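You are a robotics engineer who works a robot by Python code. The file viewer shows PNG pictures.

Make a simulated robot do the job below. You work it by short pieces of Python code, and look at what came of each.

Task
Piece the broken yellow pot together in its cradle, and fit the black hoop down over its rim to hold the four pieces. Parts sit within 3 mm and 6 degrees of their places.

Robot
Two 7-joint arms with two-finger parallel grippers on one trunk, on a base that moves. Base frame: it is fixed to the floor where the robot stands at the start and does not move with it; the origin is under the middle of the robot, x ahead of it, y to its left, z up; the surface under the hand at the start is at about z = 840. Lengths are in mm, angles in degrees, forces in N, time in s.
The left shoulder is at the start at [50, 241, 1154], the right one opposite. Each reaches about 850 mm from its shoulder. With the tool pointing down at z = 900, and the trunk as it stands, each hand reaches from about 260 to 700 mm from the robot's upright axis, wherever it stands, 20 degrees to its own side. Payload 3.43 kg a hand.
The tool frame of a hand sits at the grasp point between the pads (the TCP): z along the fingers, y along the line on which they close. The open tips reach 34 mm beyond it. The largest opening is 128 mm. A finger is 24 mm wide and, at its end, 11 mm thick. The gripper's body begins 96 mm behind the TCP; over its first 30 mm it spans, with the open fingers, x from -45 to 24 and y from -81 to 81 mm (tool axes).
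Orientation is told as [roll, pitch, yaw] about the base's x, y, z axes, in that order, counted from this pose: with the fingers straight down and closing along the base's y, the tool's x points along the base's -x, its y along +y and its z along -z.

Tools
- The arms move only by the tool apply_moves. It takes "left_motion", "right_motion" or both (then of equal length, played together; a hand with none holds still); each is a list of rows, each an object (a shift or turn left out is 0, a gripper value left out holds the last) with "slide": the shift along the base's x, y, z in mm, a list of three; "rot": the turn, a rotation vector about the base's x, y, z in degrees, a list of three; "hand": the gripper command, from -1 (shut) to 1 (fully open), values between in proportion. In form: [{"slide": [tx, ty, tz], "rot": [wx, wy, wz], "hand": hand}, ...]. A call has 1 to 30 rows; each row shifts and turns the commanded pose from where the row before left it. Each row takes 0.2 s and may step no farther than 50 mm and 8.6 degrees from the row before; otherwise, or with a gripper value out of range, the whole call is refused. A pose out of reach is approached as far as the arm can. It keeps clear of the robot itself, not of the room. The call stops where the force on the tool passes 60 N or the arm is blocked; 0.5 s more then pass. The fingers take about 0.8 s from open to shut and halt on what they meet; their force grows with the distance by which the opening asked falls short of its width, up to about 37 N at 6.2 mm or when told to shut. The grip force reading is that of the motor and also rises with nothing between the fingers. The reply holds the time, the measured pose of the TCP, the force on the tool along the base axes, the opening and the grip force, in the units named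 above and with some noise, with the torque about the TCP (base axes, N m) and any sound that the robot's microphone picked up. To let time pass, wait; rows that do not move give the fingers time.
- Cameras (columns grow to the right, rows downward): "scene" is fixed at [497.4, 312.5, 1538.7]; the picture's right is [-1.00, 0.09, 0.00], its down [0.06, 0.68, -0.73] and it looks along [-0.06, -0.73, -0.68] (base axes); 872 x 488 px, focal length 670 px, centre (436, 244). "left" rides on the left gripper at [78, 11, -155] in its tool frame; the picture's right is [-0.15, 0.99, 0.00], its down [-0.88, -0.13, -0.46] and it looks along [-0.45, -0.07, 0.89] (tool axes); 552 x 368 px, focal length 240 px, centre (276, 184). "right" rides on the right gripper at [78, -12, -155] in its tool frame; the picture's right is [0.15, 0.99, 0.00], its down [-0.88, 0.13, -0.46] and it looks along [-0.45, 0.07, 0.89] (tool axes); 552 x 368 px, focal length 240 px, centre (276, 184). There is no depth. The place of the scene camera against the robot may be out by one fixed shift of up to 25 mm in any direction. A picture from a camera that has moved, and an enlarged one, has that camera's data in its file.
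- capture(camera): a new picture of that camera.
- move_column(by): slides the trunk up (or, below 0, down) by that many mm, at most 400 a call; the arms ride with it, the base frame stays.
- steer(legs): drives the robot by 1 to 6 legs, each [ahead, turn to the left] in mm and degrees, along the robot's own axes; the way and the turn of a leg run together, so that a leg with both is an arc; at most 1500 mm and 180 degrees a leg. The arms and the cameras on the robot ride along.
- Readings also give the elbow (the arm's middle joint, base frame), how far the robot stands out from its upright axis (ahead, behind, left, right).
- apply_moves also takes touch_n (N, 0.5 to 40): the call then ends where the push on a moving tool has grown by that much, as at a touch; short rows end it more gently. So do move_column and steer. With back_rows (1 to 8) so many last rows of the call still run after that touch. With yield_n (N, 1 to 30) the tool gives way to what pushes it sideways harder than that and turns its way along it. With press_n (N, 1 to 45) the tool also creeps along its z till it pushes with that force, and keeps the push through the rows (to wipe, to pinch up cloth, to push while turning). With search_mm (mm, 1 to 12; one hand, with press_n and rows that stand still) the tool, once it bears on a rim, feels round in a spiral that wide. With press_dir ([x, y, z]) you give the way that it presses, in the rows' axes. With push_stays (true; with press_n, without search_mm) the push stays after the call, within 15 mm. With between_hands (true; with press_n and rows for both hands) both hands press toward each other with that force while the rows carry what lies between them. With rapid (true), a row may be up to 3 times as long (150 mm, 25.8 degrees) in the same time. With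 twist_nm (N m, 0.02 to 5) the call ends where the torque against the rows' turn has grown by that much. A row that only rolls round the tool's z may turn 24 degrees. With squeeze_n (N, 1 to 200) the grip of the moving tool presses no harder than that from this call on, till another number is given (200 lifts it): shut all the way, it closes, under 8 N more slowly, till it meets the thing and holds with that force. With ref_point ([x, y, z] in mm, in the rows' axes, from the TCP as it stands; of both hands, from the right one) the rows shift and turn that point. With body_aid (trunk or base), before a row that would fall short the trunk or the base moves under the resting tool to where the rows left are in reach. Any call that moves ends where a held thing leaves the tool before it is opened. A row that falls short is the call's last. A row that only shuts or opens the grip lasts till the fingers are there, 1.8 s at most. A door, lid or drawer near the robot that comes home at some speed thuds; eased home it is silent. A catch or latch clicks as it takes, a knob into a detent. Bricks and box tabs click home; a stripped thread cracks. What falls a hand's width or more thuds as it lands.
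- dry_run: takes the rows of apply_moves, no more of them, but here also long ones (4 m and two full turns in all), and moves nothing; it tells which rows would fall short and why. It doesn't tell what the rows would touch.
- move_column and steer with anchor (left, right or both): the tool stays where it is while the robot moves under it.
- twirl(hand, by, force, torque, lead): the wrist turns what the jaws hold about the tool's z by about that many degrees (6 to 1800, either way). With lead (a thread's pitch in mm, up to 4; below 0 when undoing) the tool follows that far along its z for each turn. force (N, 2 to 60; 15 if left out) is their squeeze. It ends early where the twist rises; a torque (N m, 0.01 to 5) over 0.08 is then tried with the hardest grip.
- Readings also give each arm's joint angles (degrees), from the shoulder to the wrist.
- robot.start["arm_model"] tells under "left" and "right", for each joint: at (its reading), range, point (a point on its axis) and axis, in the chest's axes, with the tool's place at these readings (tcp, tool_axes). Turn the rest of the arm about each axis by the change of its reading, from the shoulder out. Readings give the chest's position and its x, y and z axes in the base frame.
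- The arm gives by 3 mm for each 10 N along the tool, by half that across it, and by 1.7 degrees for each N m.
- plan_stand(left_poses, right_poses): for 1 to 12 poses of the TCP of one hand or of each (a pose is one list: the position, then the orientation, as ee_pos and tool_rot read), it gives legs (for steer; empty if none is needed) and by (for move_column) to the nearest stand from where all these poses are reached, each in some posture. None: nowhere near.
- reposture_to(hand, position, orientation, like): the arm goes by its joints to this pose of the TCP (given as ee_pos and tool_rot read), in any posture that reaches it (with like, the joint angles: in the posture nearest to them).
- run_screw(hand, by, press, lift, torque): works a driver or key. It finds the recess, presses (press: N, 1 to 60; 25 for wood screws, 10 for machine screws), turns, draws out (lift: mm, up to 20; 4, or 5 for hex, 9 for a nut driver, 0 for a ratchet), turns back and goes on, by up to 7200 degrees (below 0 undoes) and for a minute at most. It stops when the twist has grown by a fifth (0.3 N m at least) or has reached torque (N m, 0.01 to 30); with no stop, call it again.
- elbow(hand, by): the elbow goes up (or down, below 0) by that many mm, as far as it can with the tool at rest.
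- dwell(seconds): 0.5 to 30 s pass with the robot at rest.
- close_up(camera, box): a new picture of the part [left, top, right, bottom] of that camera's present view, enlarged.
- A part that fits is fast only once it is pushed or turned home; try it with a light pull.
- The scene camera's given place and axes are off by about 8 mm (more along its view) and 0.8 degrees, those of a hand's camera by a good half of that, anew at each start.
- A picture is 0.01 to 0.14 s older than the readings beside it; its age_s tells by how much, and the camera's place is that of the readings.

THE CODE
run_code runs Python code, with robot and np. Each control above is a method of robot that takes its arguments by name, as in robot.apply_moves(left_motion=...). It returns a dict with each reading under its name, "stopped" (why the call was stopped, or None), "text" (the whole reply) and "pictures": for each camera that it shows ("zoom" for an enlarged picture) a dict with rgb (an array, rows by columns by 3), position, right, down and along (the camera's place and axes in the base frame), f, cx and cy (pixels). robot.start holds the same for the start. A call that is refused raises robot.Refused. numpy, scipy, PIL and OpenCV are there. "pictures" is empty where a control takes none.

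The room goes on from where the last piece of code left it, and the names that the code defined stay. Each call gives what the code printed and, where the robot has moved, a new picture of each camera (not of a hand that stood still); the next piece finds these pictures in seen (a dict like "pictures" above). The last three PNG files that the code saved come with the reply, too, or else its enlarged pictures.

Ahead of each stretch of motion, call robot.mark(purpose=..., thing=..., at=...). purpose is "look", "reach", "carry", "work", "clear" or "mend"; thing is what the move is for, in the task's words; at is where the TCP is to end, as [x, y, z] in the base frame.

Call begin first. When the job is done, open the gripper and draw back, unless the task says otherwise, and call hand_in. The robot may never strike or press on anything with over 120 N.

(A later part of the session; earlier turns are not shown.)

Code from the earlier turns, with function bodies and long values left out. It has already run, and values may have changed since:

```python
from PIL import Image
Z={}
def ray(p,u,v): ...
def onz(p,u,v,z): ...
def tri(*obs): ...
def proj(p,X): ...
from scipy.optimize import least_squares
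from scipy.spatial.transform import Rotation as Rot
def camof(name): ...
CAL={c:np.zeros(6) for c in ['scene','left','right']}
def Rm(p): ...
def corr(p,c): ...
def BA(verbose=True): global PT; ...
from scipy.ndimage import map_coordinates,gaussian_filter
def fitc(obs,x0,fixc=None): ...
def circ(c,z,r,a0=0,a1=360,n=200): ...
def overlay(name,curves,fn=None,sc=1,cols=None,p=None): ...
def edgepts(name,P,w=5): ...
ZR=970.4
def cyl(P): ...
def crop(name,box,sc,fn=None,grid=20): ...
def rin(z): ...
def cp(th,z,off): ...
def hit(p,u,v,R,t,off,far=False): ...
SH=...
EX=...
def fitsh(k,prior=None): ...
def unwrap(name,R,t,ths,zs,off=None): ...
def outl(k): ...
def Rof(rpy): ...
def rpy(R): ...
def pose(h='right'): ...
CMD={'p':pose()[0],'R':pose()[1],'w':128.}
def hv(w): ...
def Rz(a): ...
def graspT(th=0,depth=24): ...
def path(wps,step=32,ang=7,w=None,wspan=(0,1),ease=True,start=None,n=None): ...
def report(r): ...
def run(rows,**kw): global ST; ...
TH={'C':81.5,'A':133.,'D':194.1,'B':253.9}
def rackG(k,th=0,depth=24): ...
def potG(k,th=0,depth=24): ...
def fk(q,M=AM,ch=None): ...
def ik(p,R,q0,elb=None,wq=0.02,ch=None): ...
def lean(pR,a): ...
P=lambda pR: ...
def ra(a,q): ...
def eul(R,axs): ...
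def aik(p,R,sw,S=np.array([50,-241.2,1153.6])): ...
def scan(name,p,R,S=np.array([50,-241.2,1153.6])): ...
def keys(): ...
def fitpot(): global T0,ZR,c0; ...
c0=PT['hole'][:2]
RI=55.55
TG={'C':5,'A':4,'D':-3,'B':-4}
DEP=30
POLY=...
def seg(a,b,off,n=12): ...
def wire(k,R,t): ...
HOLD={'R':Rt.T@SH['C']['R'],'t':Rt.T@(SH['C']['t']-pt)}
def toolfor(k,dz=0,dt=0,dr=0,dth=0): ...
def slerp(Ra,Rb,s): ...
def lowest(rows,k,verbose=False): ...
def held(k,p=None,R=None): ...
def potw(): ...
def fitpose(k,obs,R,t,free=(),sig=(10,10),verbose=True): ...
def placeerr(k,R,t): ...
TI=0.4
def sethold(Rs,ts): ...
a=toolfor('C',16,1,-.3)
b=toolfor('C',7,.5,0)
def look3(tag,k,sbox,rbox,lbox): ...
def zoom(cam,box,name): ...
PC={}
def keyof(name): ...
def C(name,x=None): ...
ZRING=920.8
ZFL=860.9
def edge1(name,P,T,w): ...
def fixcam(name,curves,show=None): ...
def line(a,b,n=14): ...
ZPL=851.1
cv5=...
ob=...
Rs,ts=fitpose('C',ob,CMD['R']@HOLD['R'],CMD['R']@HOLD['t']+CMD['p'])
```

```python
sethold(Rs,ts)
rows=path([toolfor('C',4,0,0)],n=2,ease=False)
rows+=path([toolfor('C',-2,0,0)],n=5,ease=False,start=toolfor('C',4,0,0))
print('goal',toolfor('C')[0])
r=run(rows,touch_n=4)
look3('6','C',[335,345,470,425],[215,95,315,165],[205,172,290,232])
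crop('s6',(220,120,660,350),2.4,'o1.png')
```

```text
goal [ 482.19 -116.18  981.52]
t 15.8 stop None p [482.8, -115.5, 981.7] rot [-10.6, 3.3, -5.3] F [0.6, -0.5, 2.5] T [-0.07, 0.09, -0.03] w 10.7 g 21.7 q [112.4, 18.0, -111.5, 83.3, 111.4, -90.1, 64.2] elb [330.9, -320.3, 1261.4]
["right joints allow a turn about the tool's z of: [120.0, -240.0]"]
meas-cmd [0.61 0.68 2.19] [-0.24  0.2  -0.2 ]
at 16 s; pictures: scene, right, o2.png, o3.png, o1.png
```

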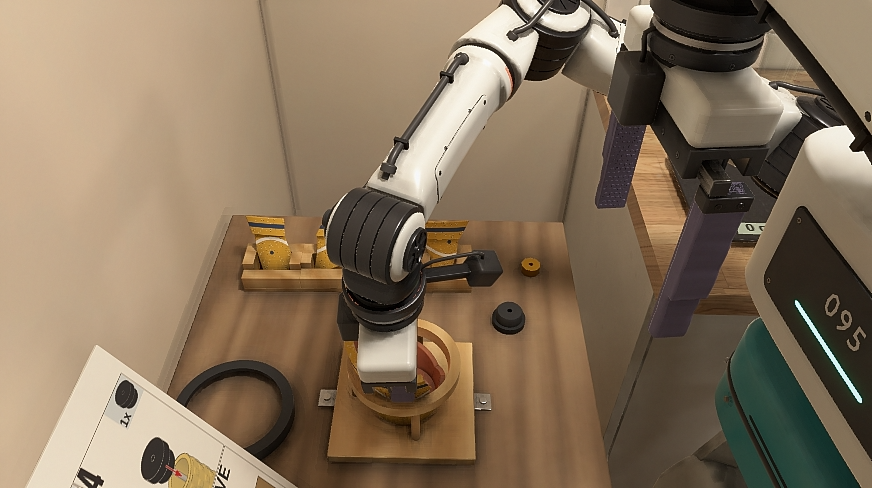

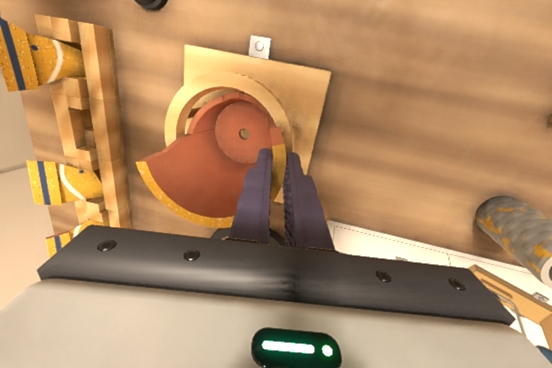

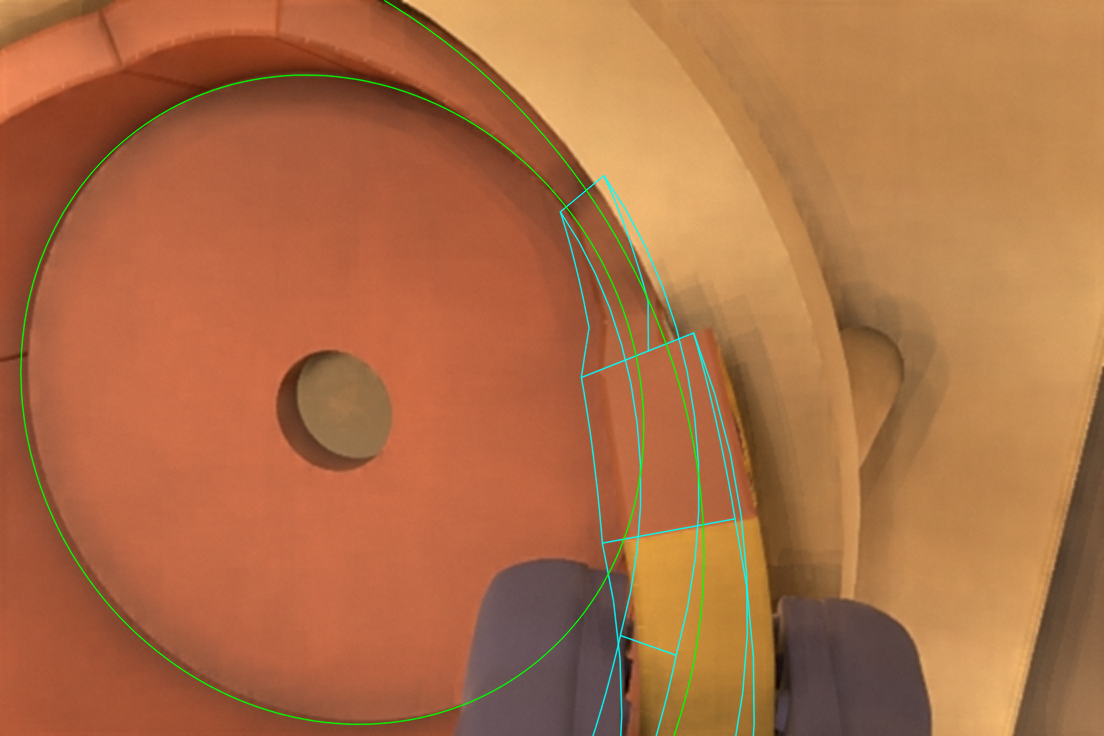

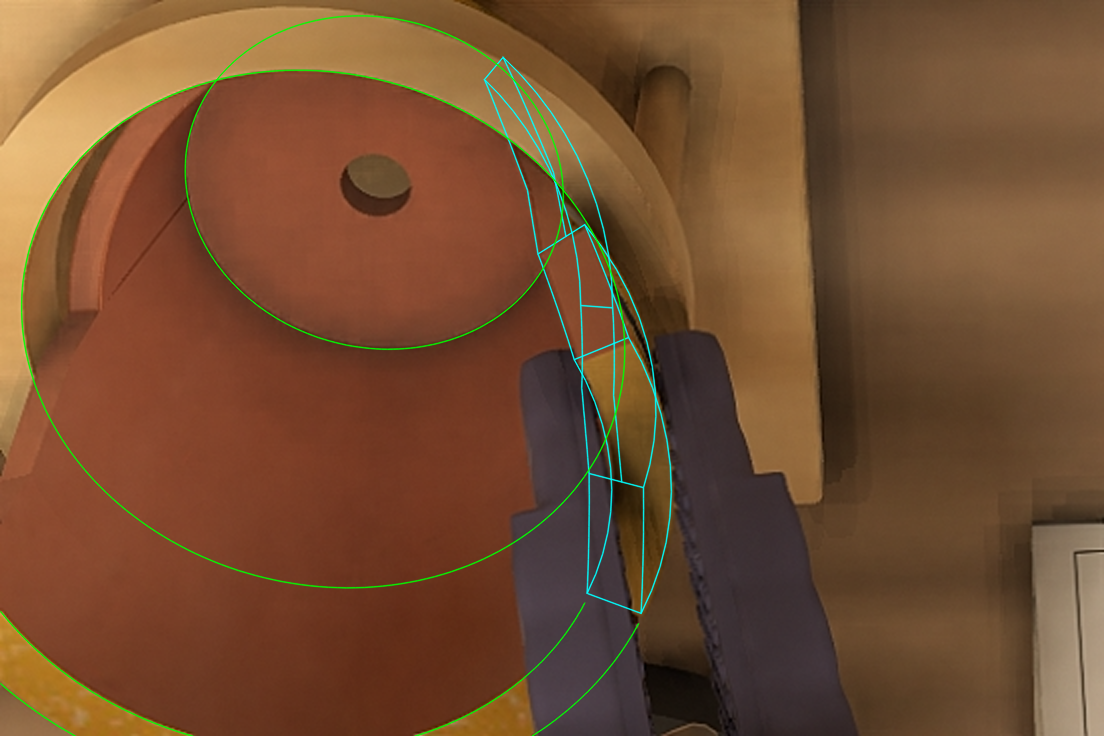

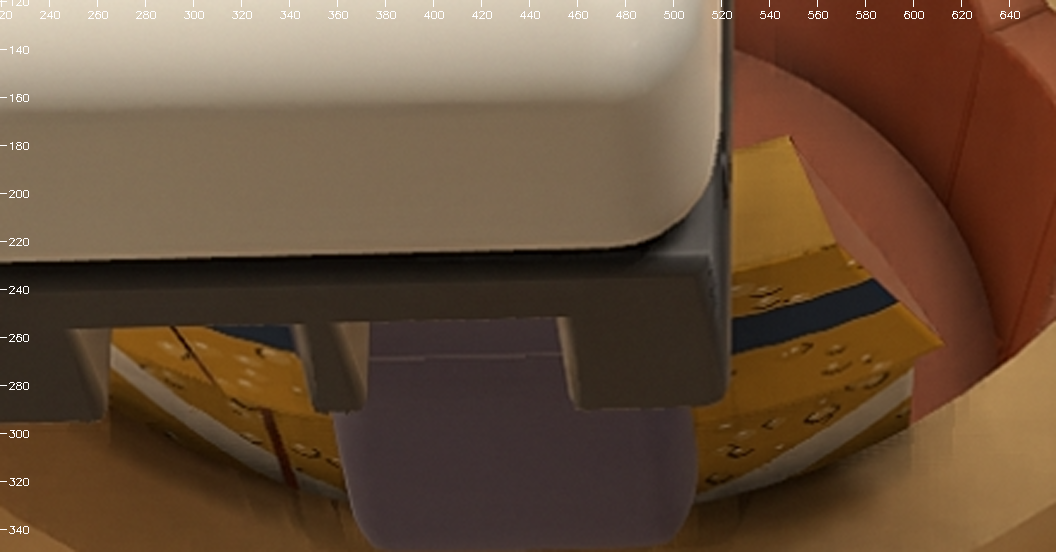

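```python
zoom('right',[135,35,335,225],'r6p');fixcam('r6p',cv5)
ob=[('r6',378,259,'R',0,10),('r6',311.5,270,'R',0,TI),('r6',356,165,'R',1,10),('r6',299,186,'R',1,TI),
('l6',315.5,172.5,'R',0,10),('l6',291,183,'R',0,TI),('l6',320.5,310.5,'L',0,10),
('s6',612,263,'R',1,10),('s6',568,221,'R',0,10),('s6',549,176,'R',0,TI)]
Rs,ts=fitpose('C',ob,CMD['R']@HOLD['R'],CMD['R']@HOLD['t']+CMD['p'],sig=(5,.5));placeerr('C',Rs,ts)
crop('r6',(250,60,430,330),2.8,'o3.png')
```

```text
r6p cam fix [ 0.63 -0.6   0.33 -0.02 -0.    0.01] n 135 med res 0.11893640477430698
d [ 0.15  0.76  2.09 -0.04 -0.06 -0.54] res mm [[-0.2, 0.1], [0.1, 0.1], [-0.1, 0.1], [0.3, 0.1], [0.4, -0.3], [-0.3, -0.3], [0.2, -0.2], [-0.0, -0.2], [-0.0, -0.5], [-0.1, -0.1]]
rot err (radial,tang,z) [-0.07  0.03 -0.54]
   mid r,t,z [ 0.77 -0.01  0.09]
   L0 r,t,z [0.49 0.26 0.12]
   L3 r,t,z [0.71 0.07 0.1 ]
   R0 r,t,z [ 0.94 -0.41  0.07]
   R3 r,t,z [ 0.8  -0.72  0.07]
at 16 s; pictures: r6p.png, o3.png
```

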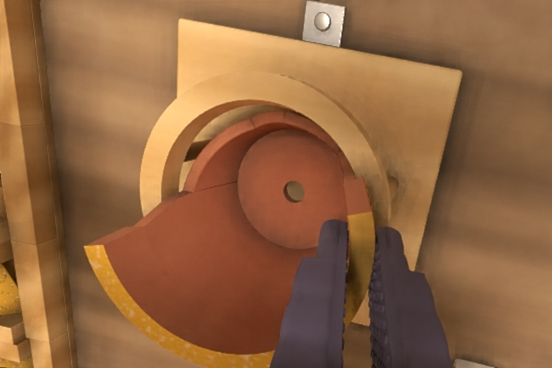

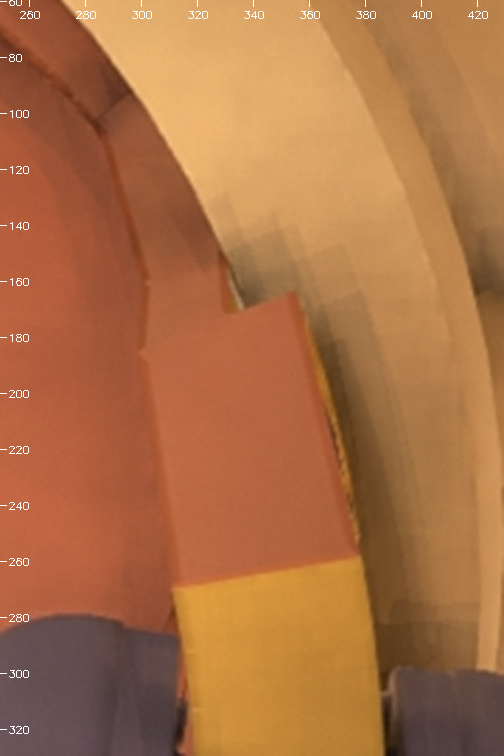

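```python
def graspL(th,depth,a):
    p,R=graspT(th,depth);pv=p+R[:,2]*(12.6+34-depth)
    R2=R@Rot.from_euler('y',a,degrees=True).as_matrix();h=12/np.cos(np.radians(a))+14*np.tan(np.radians(abs(a)))
    return pv-R2[:,2]*(12.6+34-depth)-R[:,1]*((h*h-144)/(2*53)/2-.2),R2
LEAN={'A':-18,'B':0,'D':0};TG['A']=7
def rackG2(k):
    p,R=graspL(TG[k],DEP,LEAN[k]);return SH[k]['R']@p+SH[k]['t'],SH[k]['R']@R
UP=np.array([-0.088*np.sin(np.radians(10)),-0.996*np.sin(np.radians(10)),np.cos(np.radians(10))])
Sh=np.array([50,-241.2,1153.6])
for a in (-12,-15,-18,-21):
    LEAN['A']=a;g,Rg=rackG2('A');print(a,g,rpy(Rg),[round(np.linalg.norm(p-Rg[:,2]*236-Sh)) for p in (g,g+UP*45,g-Rg[:,2]*55)])
LEAN['A']=-18;g,Rg=rackG2('A');pre=g-Rg[:,2]*58
p0,Rc=CMD['p'],CMD['R'];up=p0-Rc[:,2]*40
rows=path([(up,Rc)],n=4,ease=False)
for row,f in zip(rows,(4,8,12,16)): row['slide']=(-Rc[:,2]*f).tolist()
rows+=path([(np.array([505,-170,1045.]),slerp(Rc,Rg,.15)),(np.array([585,-400,1030.]),slerp(Rc,Rg,.8)),(pre,Rg)],start=(up,Rc),w=38,wspan=(.3,.7),step=36)
print(len(rows));print(robot.dry_run(right_motion=rows+path([(g,Rg),(g+UP*45,Rg)],start=(pre,Rg),n=6))['text'])
p=p0.copy()
for row in rows: p=p+row['slide'];print(p,row.get('hand'))
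```

```text
-12 [ 650.93 -440.08  932.93] [ 28.34  -9.19 -17.45] [612, 616, 611]
-15 [ 650.09 -439.93  932.71] [ 28.6  -11.82 -18.9 ] [599, 603, 596]
-18 [ 649.26 -439.78  932.44] [ 28.94 -14.45 -20.38] [587, 590, 580]
-21 [ 648.45 -439.63  932.12] [ 29.35 -17.07 -21.9 ] [575, 578, 565]
18
every row is in reach
[ 482.46 -115.48  983.44] None
[ 483.02 -114.09  991.3 ] None
[ 483.85 -112.   1003.09] None
[ 484.96 -109.21 1018.81] None
[ 488.21 -119.2  1024.57] None
[ 495.27 -140.76 1036.77] None
[ 505.03 -170.09 1045.  ] None
[ 514.98 -200.86 1044.74] None
[ 524.89 -233.05 1043.94] -0.9151785714285714
[ 534.92 -265.92 1042.6 ] -0.8091517857142857
[ 545.26 -298.75 1040.71] -0.703125
[ 556.08 -330.8  1038.25] -0.5970982142857142
[ 567.56 -361.33 1035.21] -0.4910714285714285
[ 579.88 -389.62 1031.59] -0.40625
[ 593.47 -415.1  1024.62] -0.40625
[ 609.1  -438.23 1006.56] -0.40625
[ 621.65 -454.4   989.52] -0.40625
[ 627.61 -461.68  981.59] -0.40625
at 16 s; pictures: scene
```

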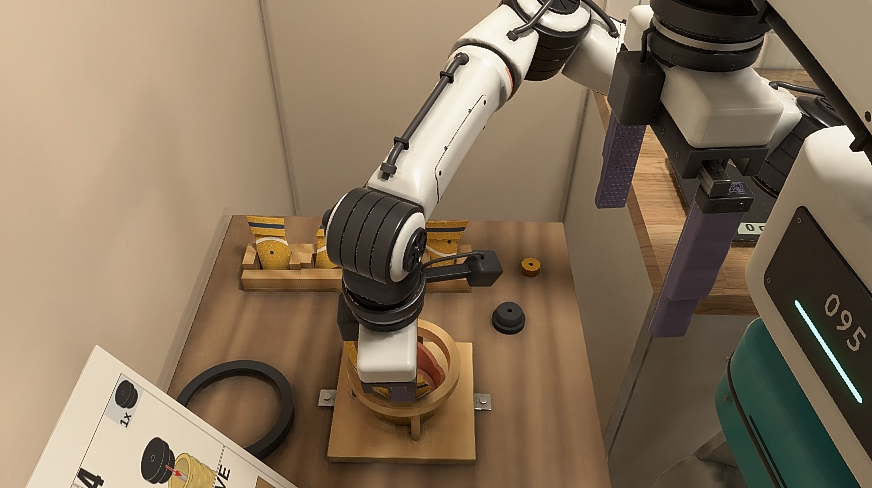

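```python
LEAN['A']=-16;g,Rg=rackG2('A');pre=g-Rg[:,2]*58
def release(w=26,lift=(4,8,12,16),dirv=None):
    d=-CMD['R'][:,2] if dirv is None else dirv
    return run([{'hand':hv(w)}]+[{'slide':(d*f).tolist()} for f in lift])
robot.mark(purpose='clear',thing='first piece of the yellow pot',at=up.round().tolist())
r=release()
Z['r7']=r['pictures']['right']
robot.mark(purpose='reach',thing='second piece of the yellow pot',at=g.round().tolist())
r=run(path([(np.array([505,-170,1042.]),slerp(Rc,Rg,.15)),(np.array([585,-400,1028.]),slerp(Rc,Rg,.8)),(pre,Rg)],w=38,wspan=(.3,.7),step=36))
Image.fromarray(Z['r7']['rgb']).save('r7.png')
```

```text
t 17.7 stop None p [485.2, -107.5, 1019.0] rot [-10.6, 3.3, -5.3] F [0.3, -0.6, -0.4] T [0.02, 0.01, -0.02] w 25.6 g 0.1 q [114.7, 16.5, -108.8, 79.8, 113.5, -94.6, 63.0] elb [326.5, -311.5, 1274.8]
["right joints allow a turn about the tool's z of: [120.0, -230.0]"]
meas-cmd [0.24 1.71 0.19] [-0.24  0.2  -0.2 ]
Traceback (most recent call last):
  File "code43", line 7, in <module>
    Z['r7']=r['pictures']['right']
            ~~~~~~~~~~~~~^^^^^^^^^
KeyError: 'right'
at 18 s; pictures: scene, right
```

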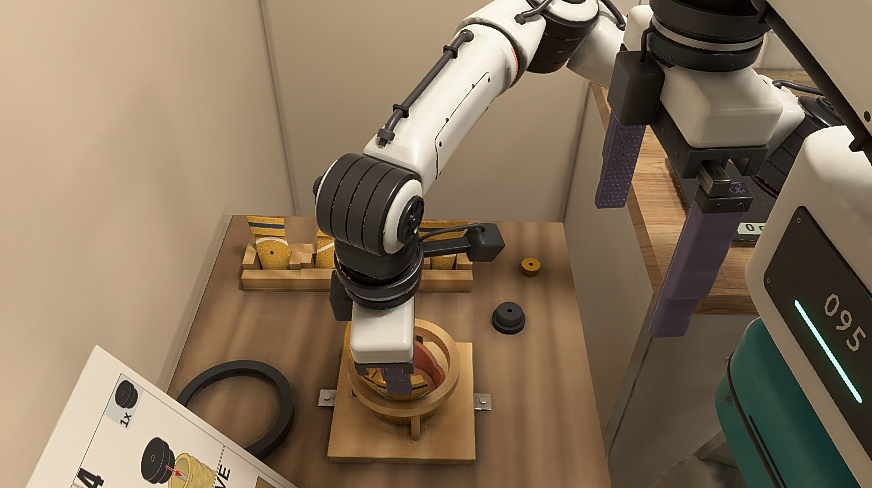

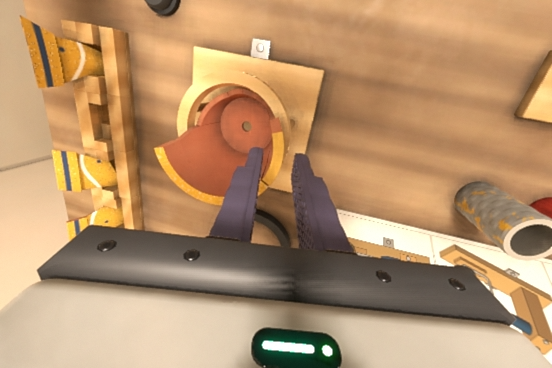

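```python
zoom('right',[215,105,315,205],'r7')
robot.mark(purpose='reach',thing='second piece of the yellow pot',at=g.round().tolist())
r=run(path([(np.array([505,-170,1042.]),slerp(Rc,Rg,.15)),(np.array([585,-400,1028.]),slerp(Rc,Rg,.8)),(pre,Rg)],w=38,wspan=(.3,.7),step=36))
zoom('right',[225,95,335,195],'r8');zoom('scene',[335,285,475,435],'s8')
overlay('r8',wire('A',SH['A']['R'],SH['A']['t']),'o1.png',sc=2);crop('r8',(120,0,440,368),2.5,'o2.png')
Image.fromarray(Z['s8']['rgb']).save('o3.png')
```

```text
t 21.1 stop None p [629.5, -462.6, 981.8] rot [28.8, -12.8, -19.2] F [0.1, -0.2, -0.2] T [-0.03, 0.01, 0.01] w 38.1 g 0.1 q [97.5, 50.3, -100.5, 37.4, 124.8, -76.8, -0.4] elb [263.2, -466.6, 1175.9]
["right joints allow a turn about the tool's z of: [180.0, -170.0]"]
meas-cmd [-0.51 -0.15 -0.45] [ 0.05 -0.12  0.21]
at 21 s; pictures: scene, right, o1.png, o2.png, o3.png
```

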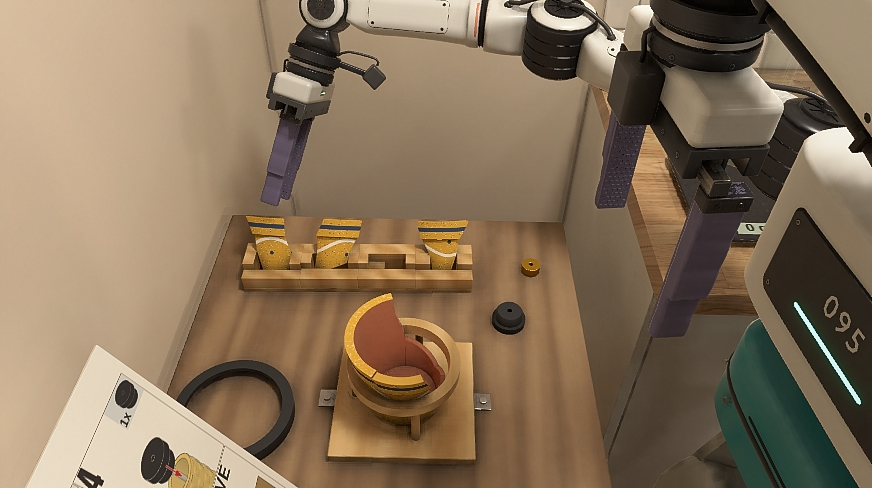

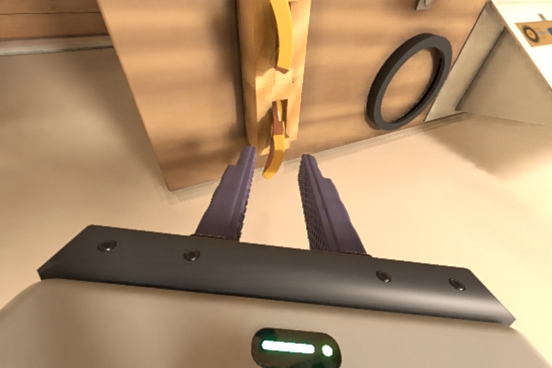

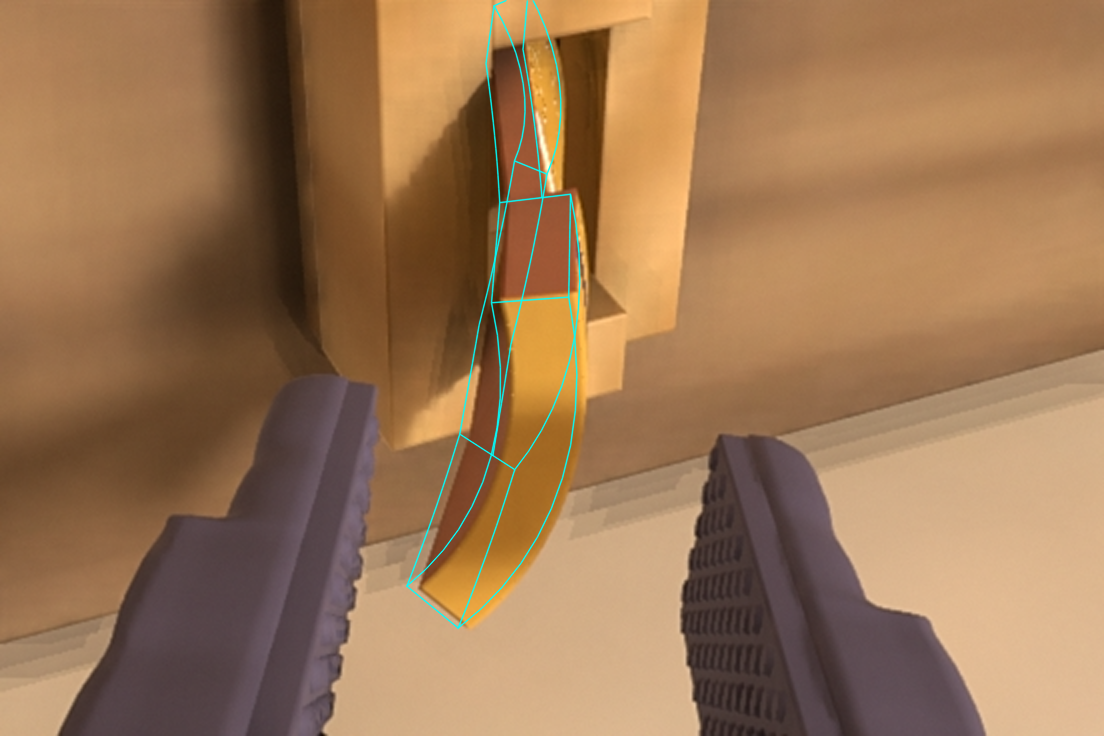

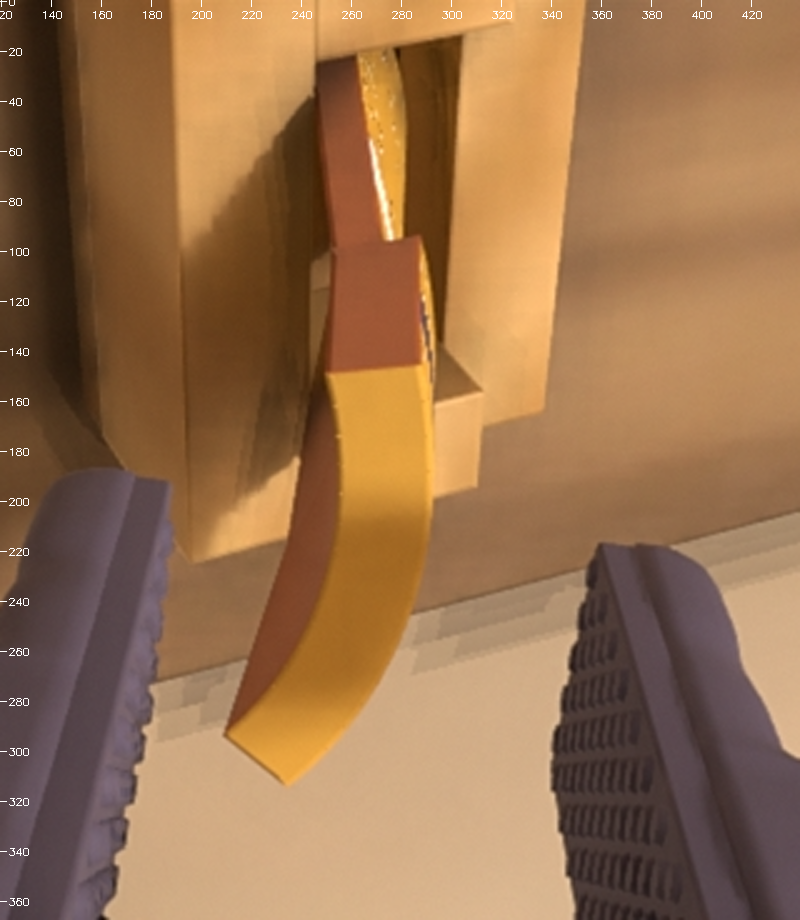

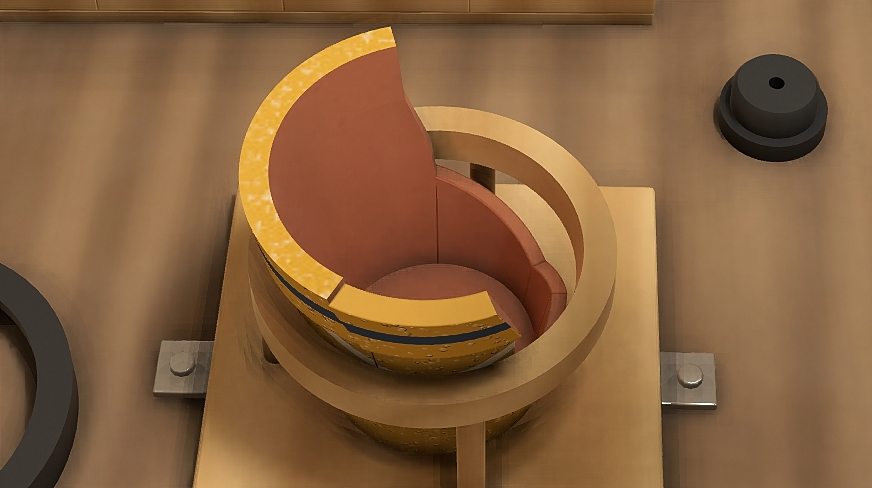

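```python
EX['A']+=[('r8',288,146,1,10),('r8',250,149,1,TI),('r8',235,314,0,10),('r8',209,293,0,TI),('r8',287,94,3,10),('r8',252,99,3,TI)]
fitsh('A');outl('A')
for n,uv in [('C TL out',(332,304)),('C TL in',(345,283)),('C TR out',(497,314)),('C TR in',(488,291))]: print(n,cyl(onz(C('s8'),*uv,ZR-.2)))
g,Rg=rackG2('A');print(g,rpy(Rg))
zoom('right',[355,20,465,140],'r8_h');zoom('right',[440,0,552,130],'r8_c')
```

```text
A t [ 644.52 -485.09  894.82] mid [ 661.48 -439.19  930.49] axis [-0.1  -0.59  0.8 ] tilt 36.5 nrm [0.28 0.76 0.59] th [-26.6  26.6 -17.3  28.5] [ -8.51 -14.61] cost 4.9
A L [[-26.8, -0.4], [-17.4, -25.5], [-17.0, -26.7], [-16.7, -51.1], [-6.2, -77.8]]
A R [[26.6, 0.1], [28.4, -25.0], [28.8, -26.2], [40.1, -48.9], [38.7, -67.8]]
C TL out [66.41 57.72 -0.2 ]
C TL in [57.29 57.24 -0.2 ]
C TR out [ 67.03 105.37  -0.2 ]
C TR in [ 57.5  105.71  -0.2 ]
[ 649.39 -438.92  933.35] [ 27.79 -13.42 -18.39]
at 21 s; pictures: r8_h.png, r8_c.png
```

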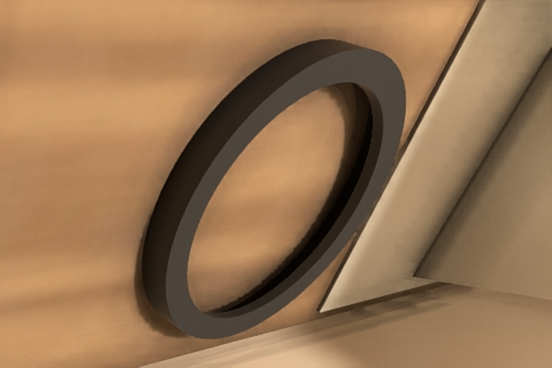

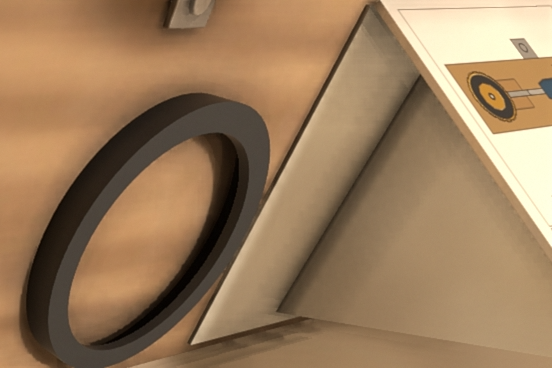

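```python
g=g+Rg[:,1]*0.3
r=run(path([(g,Rg)],step=22,w=28,wspan=(0.3,1)))
r=run([{'hand':-1}],squeeze_n=28);CMD['w']=0
zoom('scene',[225,195,355,275],'s9');zoom('right',[235,105,325,185],'r9')
W=wire('A',SH['A']['R'],SH['A']['t'])
overlay('s9',W,'o1.png');overlay('r9',W,'o2.png',sc=2)
```

```text
t 22.8 stop None p [650.0, -438.2, 933.4] rot [27.9, -13.1, -18.4] F [-0.7, 0.3, 0.0] T [0.0, 0.02, 0.01] w 28.3 g 0.0 q [91.2, 45.7, -98.7, 34.6, 124.5, -71.8, -1.8] elb [280.6, -447.0, 1155.5]
["right joints allow a turn about the tool's z of: [180.0, -170.0]"]
meas-cmd [ 0.55  0.45 -0.08] [0.21 0.27 0.02]
t 23.7 stop None p [650.1, -438.9, 934.5] rot [27.8, -13.2, -18.5] F [-0.5, 0.4, 2.0] T [-0.08, 0.13, -0.09] w 11.7 g 18.1 q [91.3, 45.8, -98.8, 34.7, 124.4, -71.7, -1.4] elb [281.0, -449.9, 1154.2]
["right joints allow a turn about the tool's z of: [180.0, -170.0]"]
meas-cmd [ 0.65 -0.25  1.02] [ 0.08  0.21 -0.1 ]
at 24 s; pictures: scene, right, r9.png, o1.png, o2.png
```

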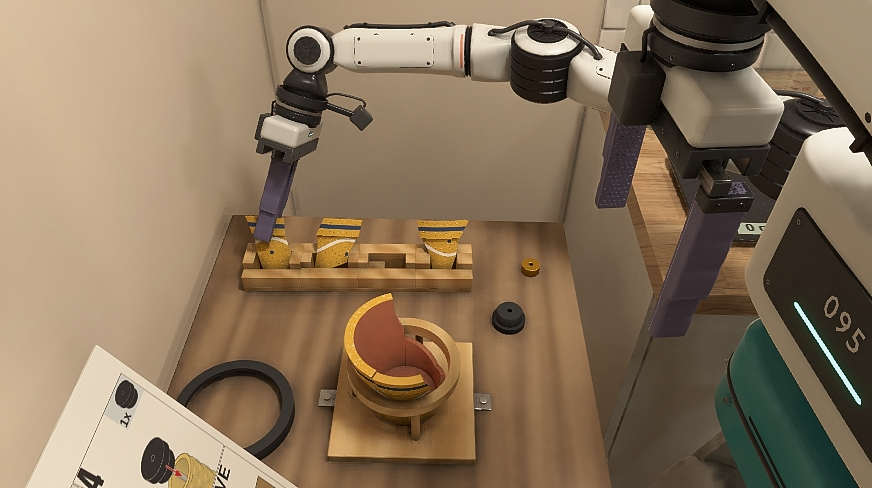

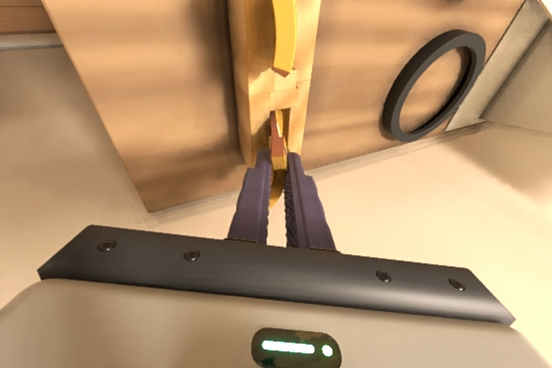

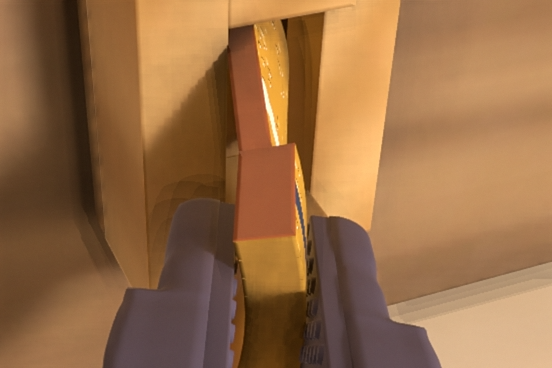

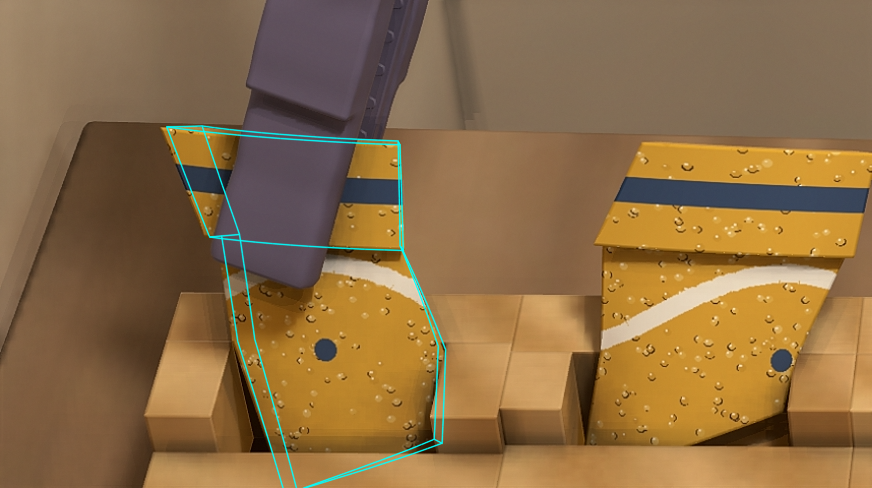

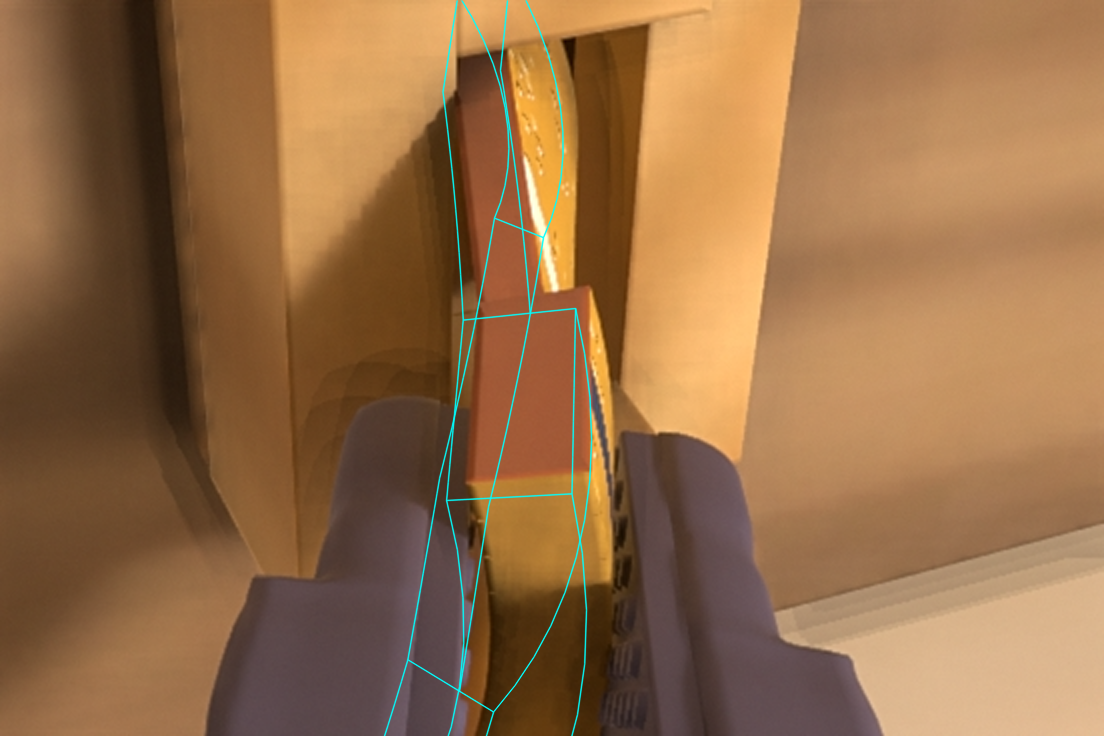

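```python
sethold(SH['A']['R'],SH['A']['t']+[0,0,0]);HOLD['t']=HOLD['t']-CMD['R'].T@np.array([.3,0,.3])
POLY['A']={'L':[(-26.6,0),(-16.9,-25.2),(-14.8,-50.5),(-0.9,-89.7)],'R':[(26.6,0),(28.3,-25.2),(40.6,-49.8),(42.3,-76.6)]}
TH['A']=133.4
def pullrows(fs=(4,7,10,13,16)): return [{'slide':(UP*f).tolist(),'rot':[0,0,0]} for f in fs]
hp,hR=toolfor('A',35,2.5,0);print(hp,rpy(hR))
p0,Rg=CMD['p'],CMD['R'];p1_=p0+UP*50
rows=pullrows()+path([(np.array([625,-430,1035.]),slerp(Rg,hR,.12)),(np.array([520,-300,1082.]),slerp(Rg,hR,.58)),(hp+[10,-14,62],hR),(hp,hR)],start=(p1_,Rg),step=36)
print(len(rows));print(lowest(rows,'A'))
wl=np.array([.3,.7,1,1,1,1,.7,.3]);wl/=wl.sum()
lrows=[{'slide':(np.array([-15,95,0])*wl[i]).tolist(),'hand':1-2*min((i+1)/6,1)*0.9} if i<8 else {} for i in range(len(rows))]
lrows=[x if x else {'slide':[0,0,0]} for x in lrows]
print(robot.dry_run(right_motion=rows,left_motion=lrows)['text'])
```

```text
[ 427.02 -144.39 1006.75] [ -9.94 -15.77  53.13]
20
[[ 649.39 -439.35  937.42  665.3  -402.71  850.15  292.69  -50.22]
 [ 649.28 -440.56  944.32  665.19 -403.92  857.05  293.55  -50.39]
 [ 649.13 -442.29  954.16  665.04 -405.65  866.9   294.79  -50.62]
 [ 648.93 -444.54  966.97  664.84 -407.89  879.7   296.4   -50.93]
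 [ 648.68 -447.3   982.72  664.59 -410.66  895.46  298.41  -51.3 ]
 [ 644.39 -444.88  995.46  659.89 -409.18  907.73  294.32  -51.83]
 [ 634.31 -437.64 1020.82  649.03 -404.02  932.14  283.6   -52.92]
 [ 618.34 -424.01 1041.06  632.12 -393.62  951.07  265.21  -54.48]
 [ 598.6  -403.13 1055.41  611.64 -376.72  964.06  239.66  -56.11]
 [ 576.4  -376.47 1067.39  589.13 -354.15  974.92  208.45  -57.79]
 [ 553.43 -346.66 1076.25  566.27 -328.5   982.89  174.66  -59.65]
 [ 531.39 -316.34 1081.21  544.76 -302.36  987.2   141.33  -61.82]
 [ 511.38 -286.92 1081.9   525.66 -277.    987.51  110.07  -64.35]
 [ 490.52 -252.4  1080.86  506.09 -246.37  986.34   74.12  -67.75]
 [ 470.05 -216.26 1078.62  487.25 -213.98  984.23   37.37  -75.7 ]
 [ 452.23 -184.19 1075.12  471.39 -185.49  981.09   10.17 -130.65]
 [ 439.32 -161.91 1070.27  460.76 -166.57  976.84   20.58  147.01]
 [ 431.8  -150.71 1052.79  449.83 -151.79  959.55   38.34  137.32]
 [ 428.01 -145.41 1022.07  446.05 -146.49  928.83   44.74  135.62]
 [ 427.02 -144.39 1006.75  445.05 -145.46  913.52   46.17  135.57]]
every row is in reach
at 24 s; pictures: scene
```

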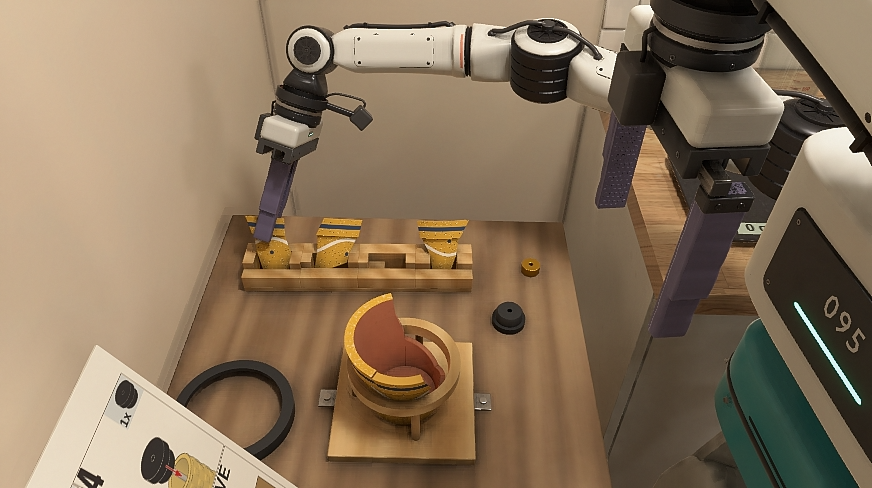

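```python
robot.mark(purpose='carry',thing='second piece of the yellow pot',at=toolfor('A')[0].round().tolist())
pr=pullrows((4,7,10,12,12,5))
wl=np.array([.4,.9,1,1,.9,.4]);wl/=wl.sum()
lrows=[{'slide':(np.array([-15,95,0])*wl[i]).tolist(),'hand':1-1.8*(i+1)/6} for i in range(6)]
r=run(pr,left_motion=lrows);print(r['left_ee_pos'],r['left_width'])
zoom('scene',[215,170,345,280],'s10');zoom('right',[235,105,325,185],'r10')
W=wire('A',CMD['R']@HOLD['R'],CMD['R']@HOLD['t']+CMD['p'])
overlay('s10',W,'o1.png');overlay('r10',W,'o2.png',sc=2)
```

```text
t 25.4 stop None p [648.3, -447.7, 983.7] rot [27.7, -13.7, -18.1] F [0.4, -0.5, -0.7] T [-0.04, 0.0, -0.06] w 11.7 g 22.4 q [96.6, 45.5, -99.7, 32.4, 124.1, -76.8, -1.7] elb [281.1, -449.6, 1177.2]
["left joints allow a turn about the tool's z of: [80.0, -290.0]", "right joints allow a turn about the tool's z of: [180.0, -170.0]"]
meas-cmd [-0.38 -0.4   0.98] [-0.17 -0.24  0.27]
[285.3, 44.6, 1227.1] 13.1
at 25 s; pictures: scene, right, left, r10.png, o1.png, o2.png
```

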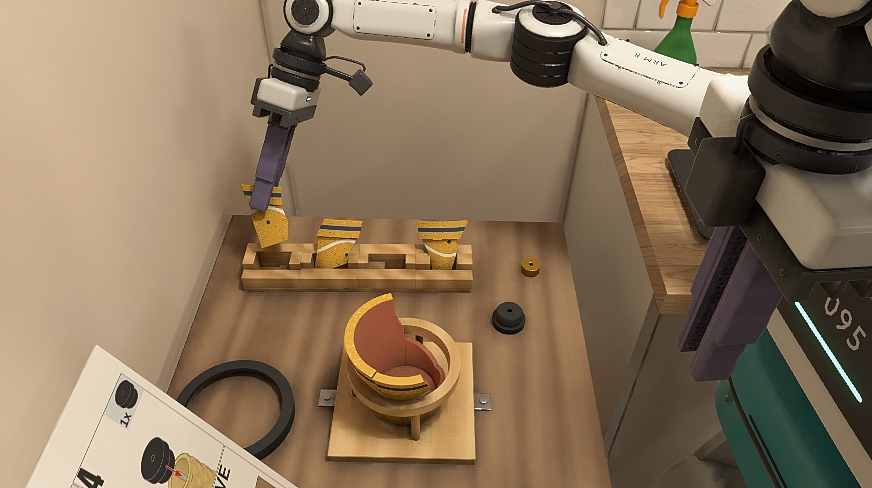

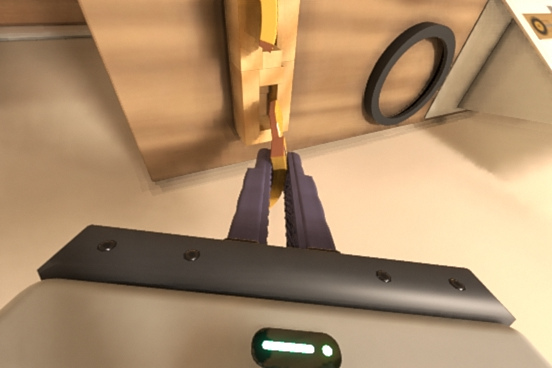

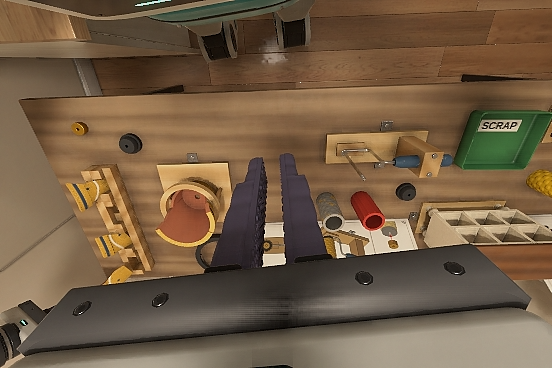

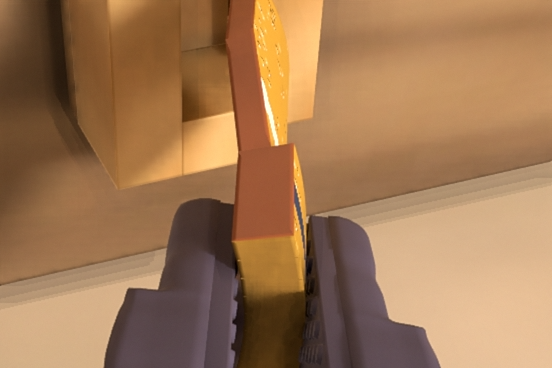

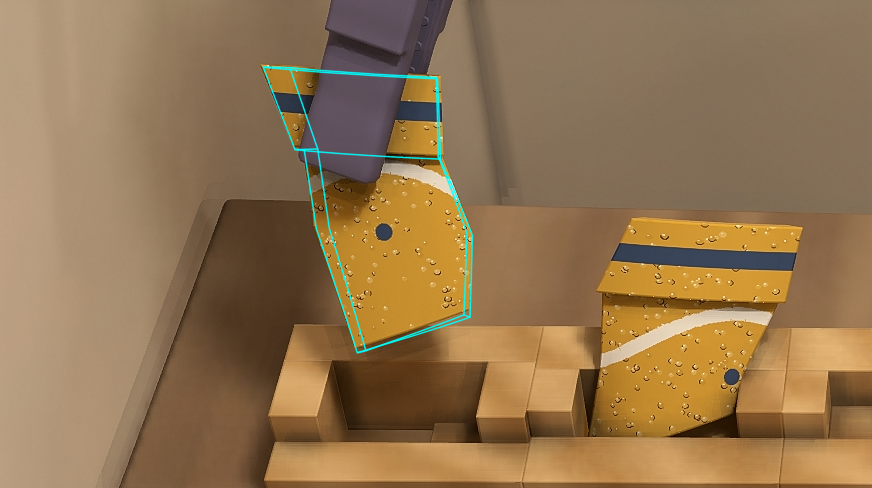

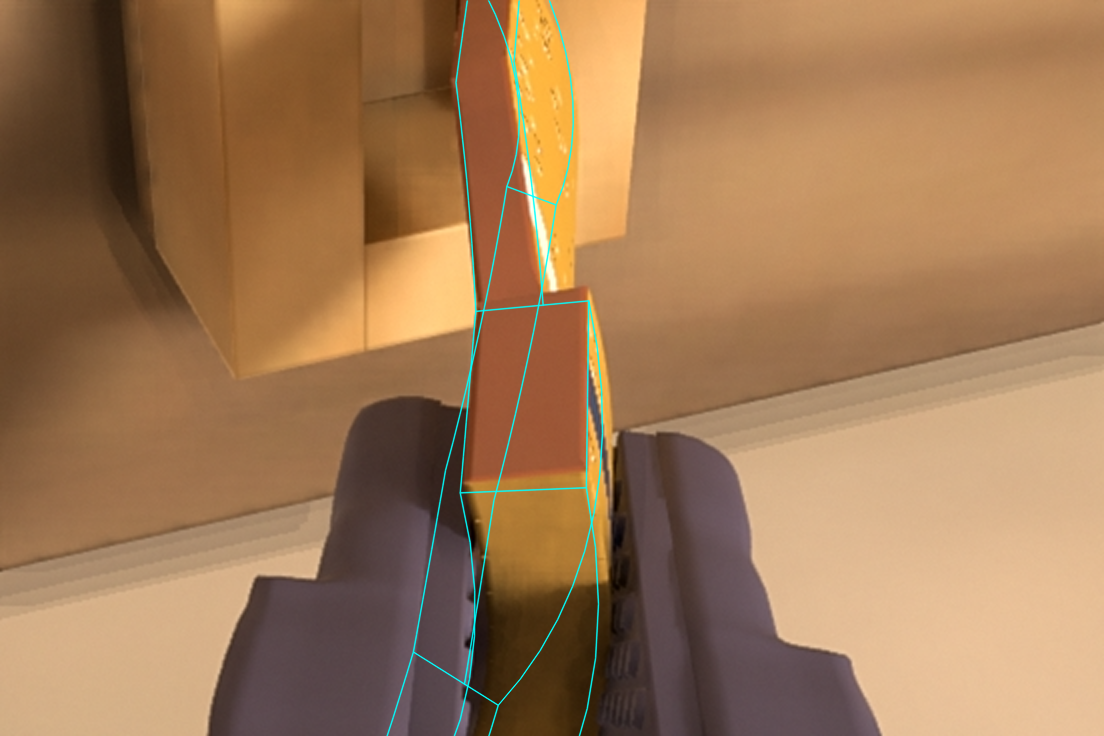

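```python
hp,hR=toolfor('A',22,2.5,0);Rg=CMD['R']
rows=path([(np.array([625,-430,1030.]),slerp(Rg,hR,.12)),(np.array([520,-300,1080.]),slerp(Rg,hR,.58)),(hp+[8,-12,70],hR),(hp,hR)],step=34)
print(lowest(rows,'A')[-8:])
r=run(rows)
def regcam(tag,curves=None,rb=[135,20,345,225]):
    zoom('right',rb,'r'+tag+'p');fixcam('r'+tag+'p',curves or cv5)
cvL=[circ(c0,ZR,RI+10.1,-79,50,30),circ(c0,ZR,RI,-79,50,30),circ(c0,ZRING,54.3,170,265,20),circ(c0,ZRING,66.2,150,260,20)]
zoom('left',[145,165,245,255],'l11p');fixcam('l11p',cvL,'o4.png')
look3('11','A',[365,315,500,410],[200,75,335,185],[160,170,230,230])
```

```text
[[ 497.77 -265.24 1079.21  512.8  -257.73  984.72   87.2   -66.49]
 [ 477.36 -230.6  1077.19  493.77 -226.63  982.71   51.33  -72.13]
 [ 458.54 -197.45 1073.9   476.62 -196.88  979.64   19.16  -94.2 ]
 [ 443.55 -170.85 1069.29  463.58 -173.51  975.46   15.06  163.55]
 [ 434.66 -155.85 1063.26  452.7  -156.92  970.03   32.8   140.52]
 [ 429.58 -148.2  1038.77  447.62 -149.27  945.53   41.67  136.84]
 [ 427.31 -144.82 1008.45  445.35 -145.9   915.21   45.65  135.7 ]
 [ 427.01 -144.39  993.75  445.05 -145.46  900.52   46.16  135.57]]
t 29.0 stop None p [427.3, -144.3, 993.3] rot [-9.7, -15.7, 53.1] F [-0.1, -0.5, 0.0] T [0.02, 0.03, -0.02] w 11.7 g 23.0 q [116.6, 46.2, -107.0, 124.1, 91.2, -71.5, 25.7] elb [258.8, -453.5, 1250.5]
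["right joints allow a turn about the tool's z of: [140.0, -190.0]"]
meas-cmd [ 0.29  0.09 -0.45] [0.08 0.23 0.03]
l11p cam fix [ 0.09 -0.11  0.24 -0.03 -0.11  0.  ] n 62 med res 0.13355467587832906
at 29 s; pictures: scene, right, o1.png, o2.png, o3.png
```

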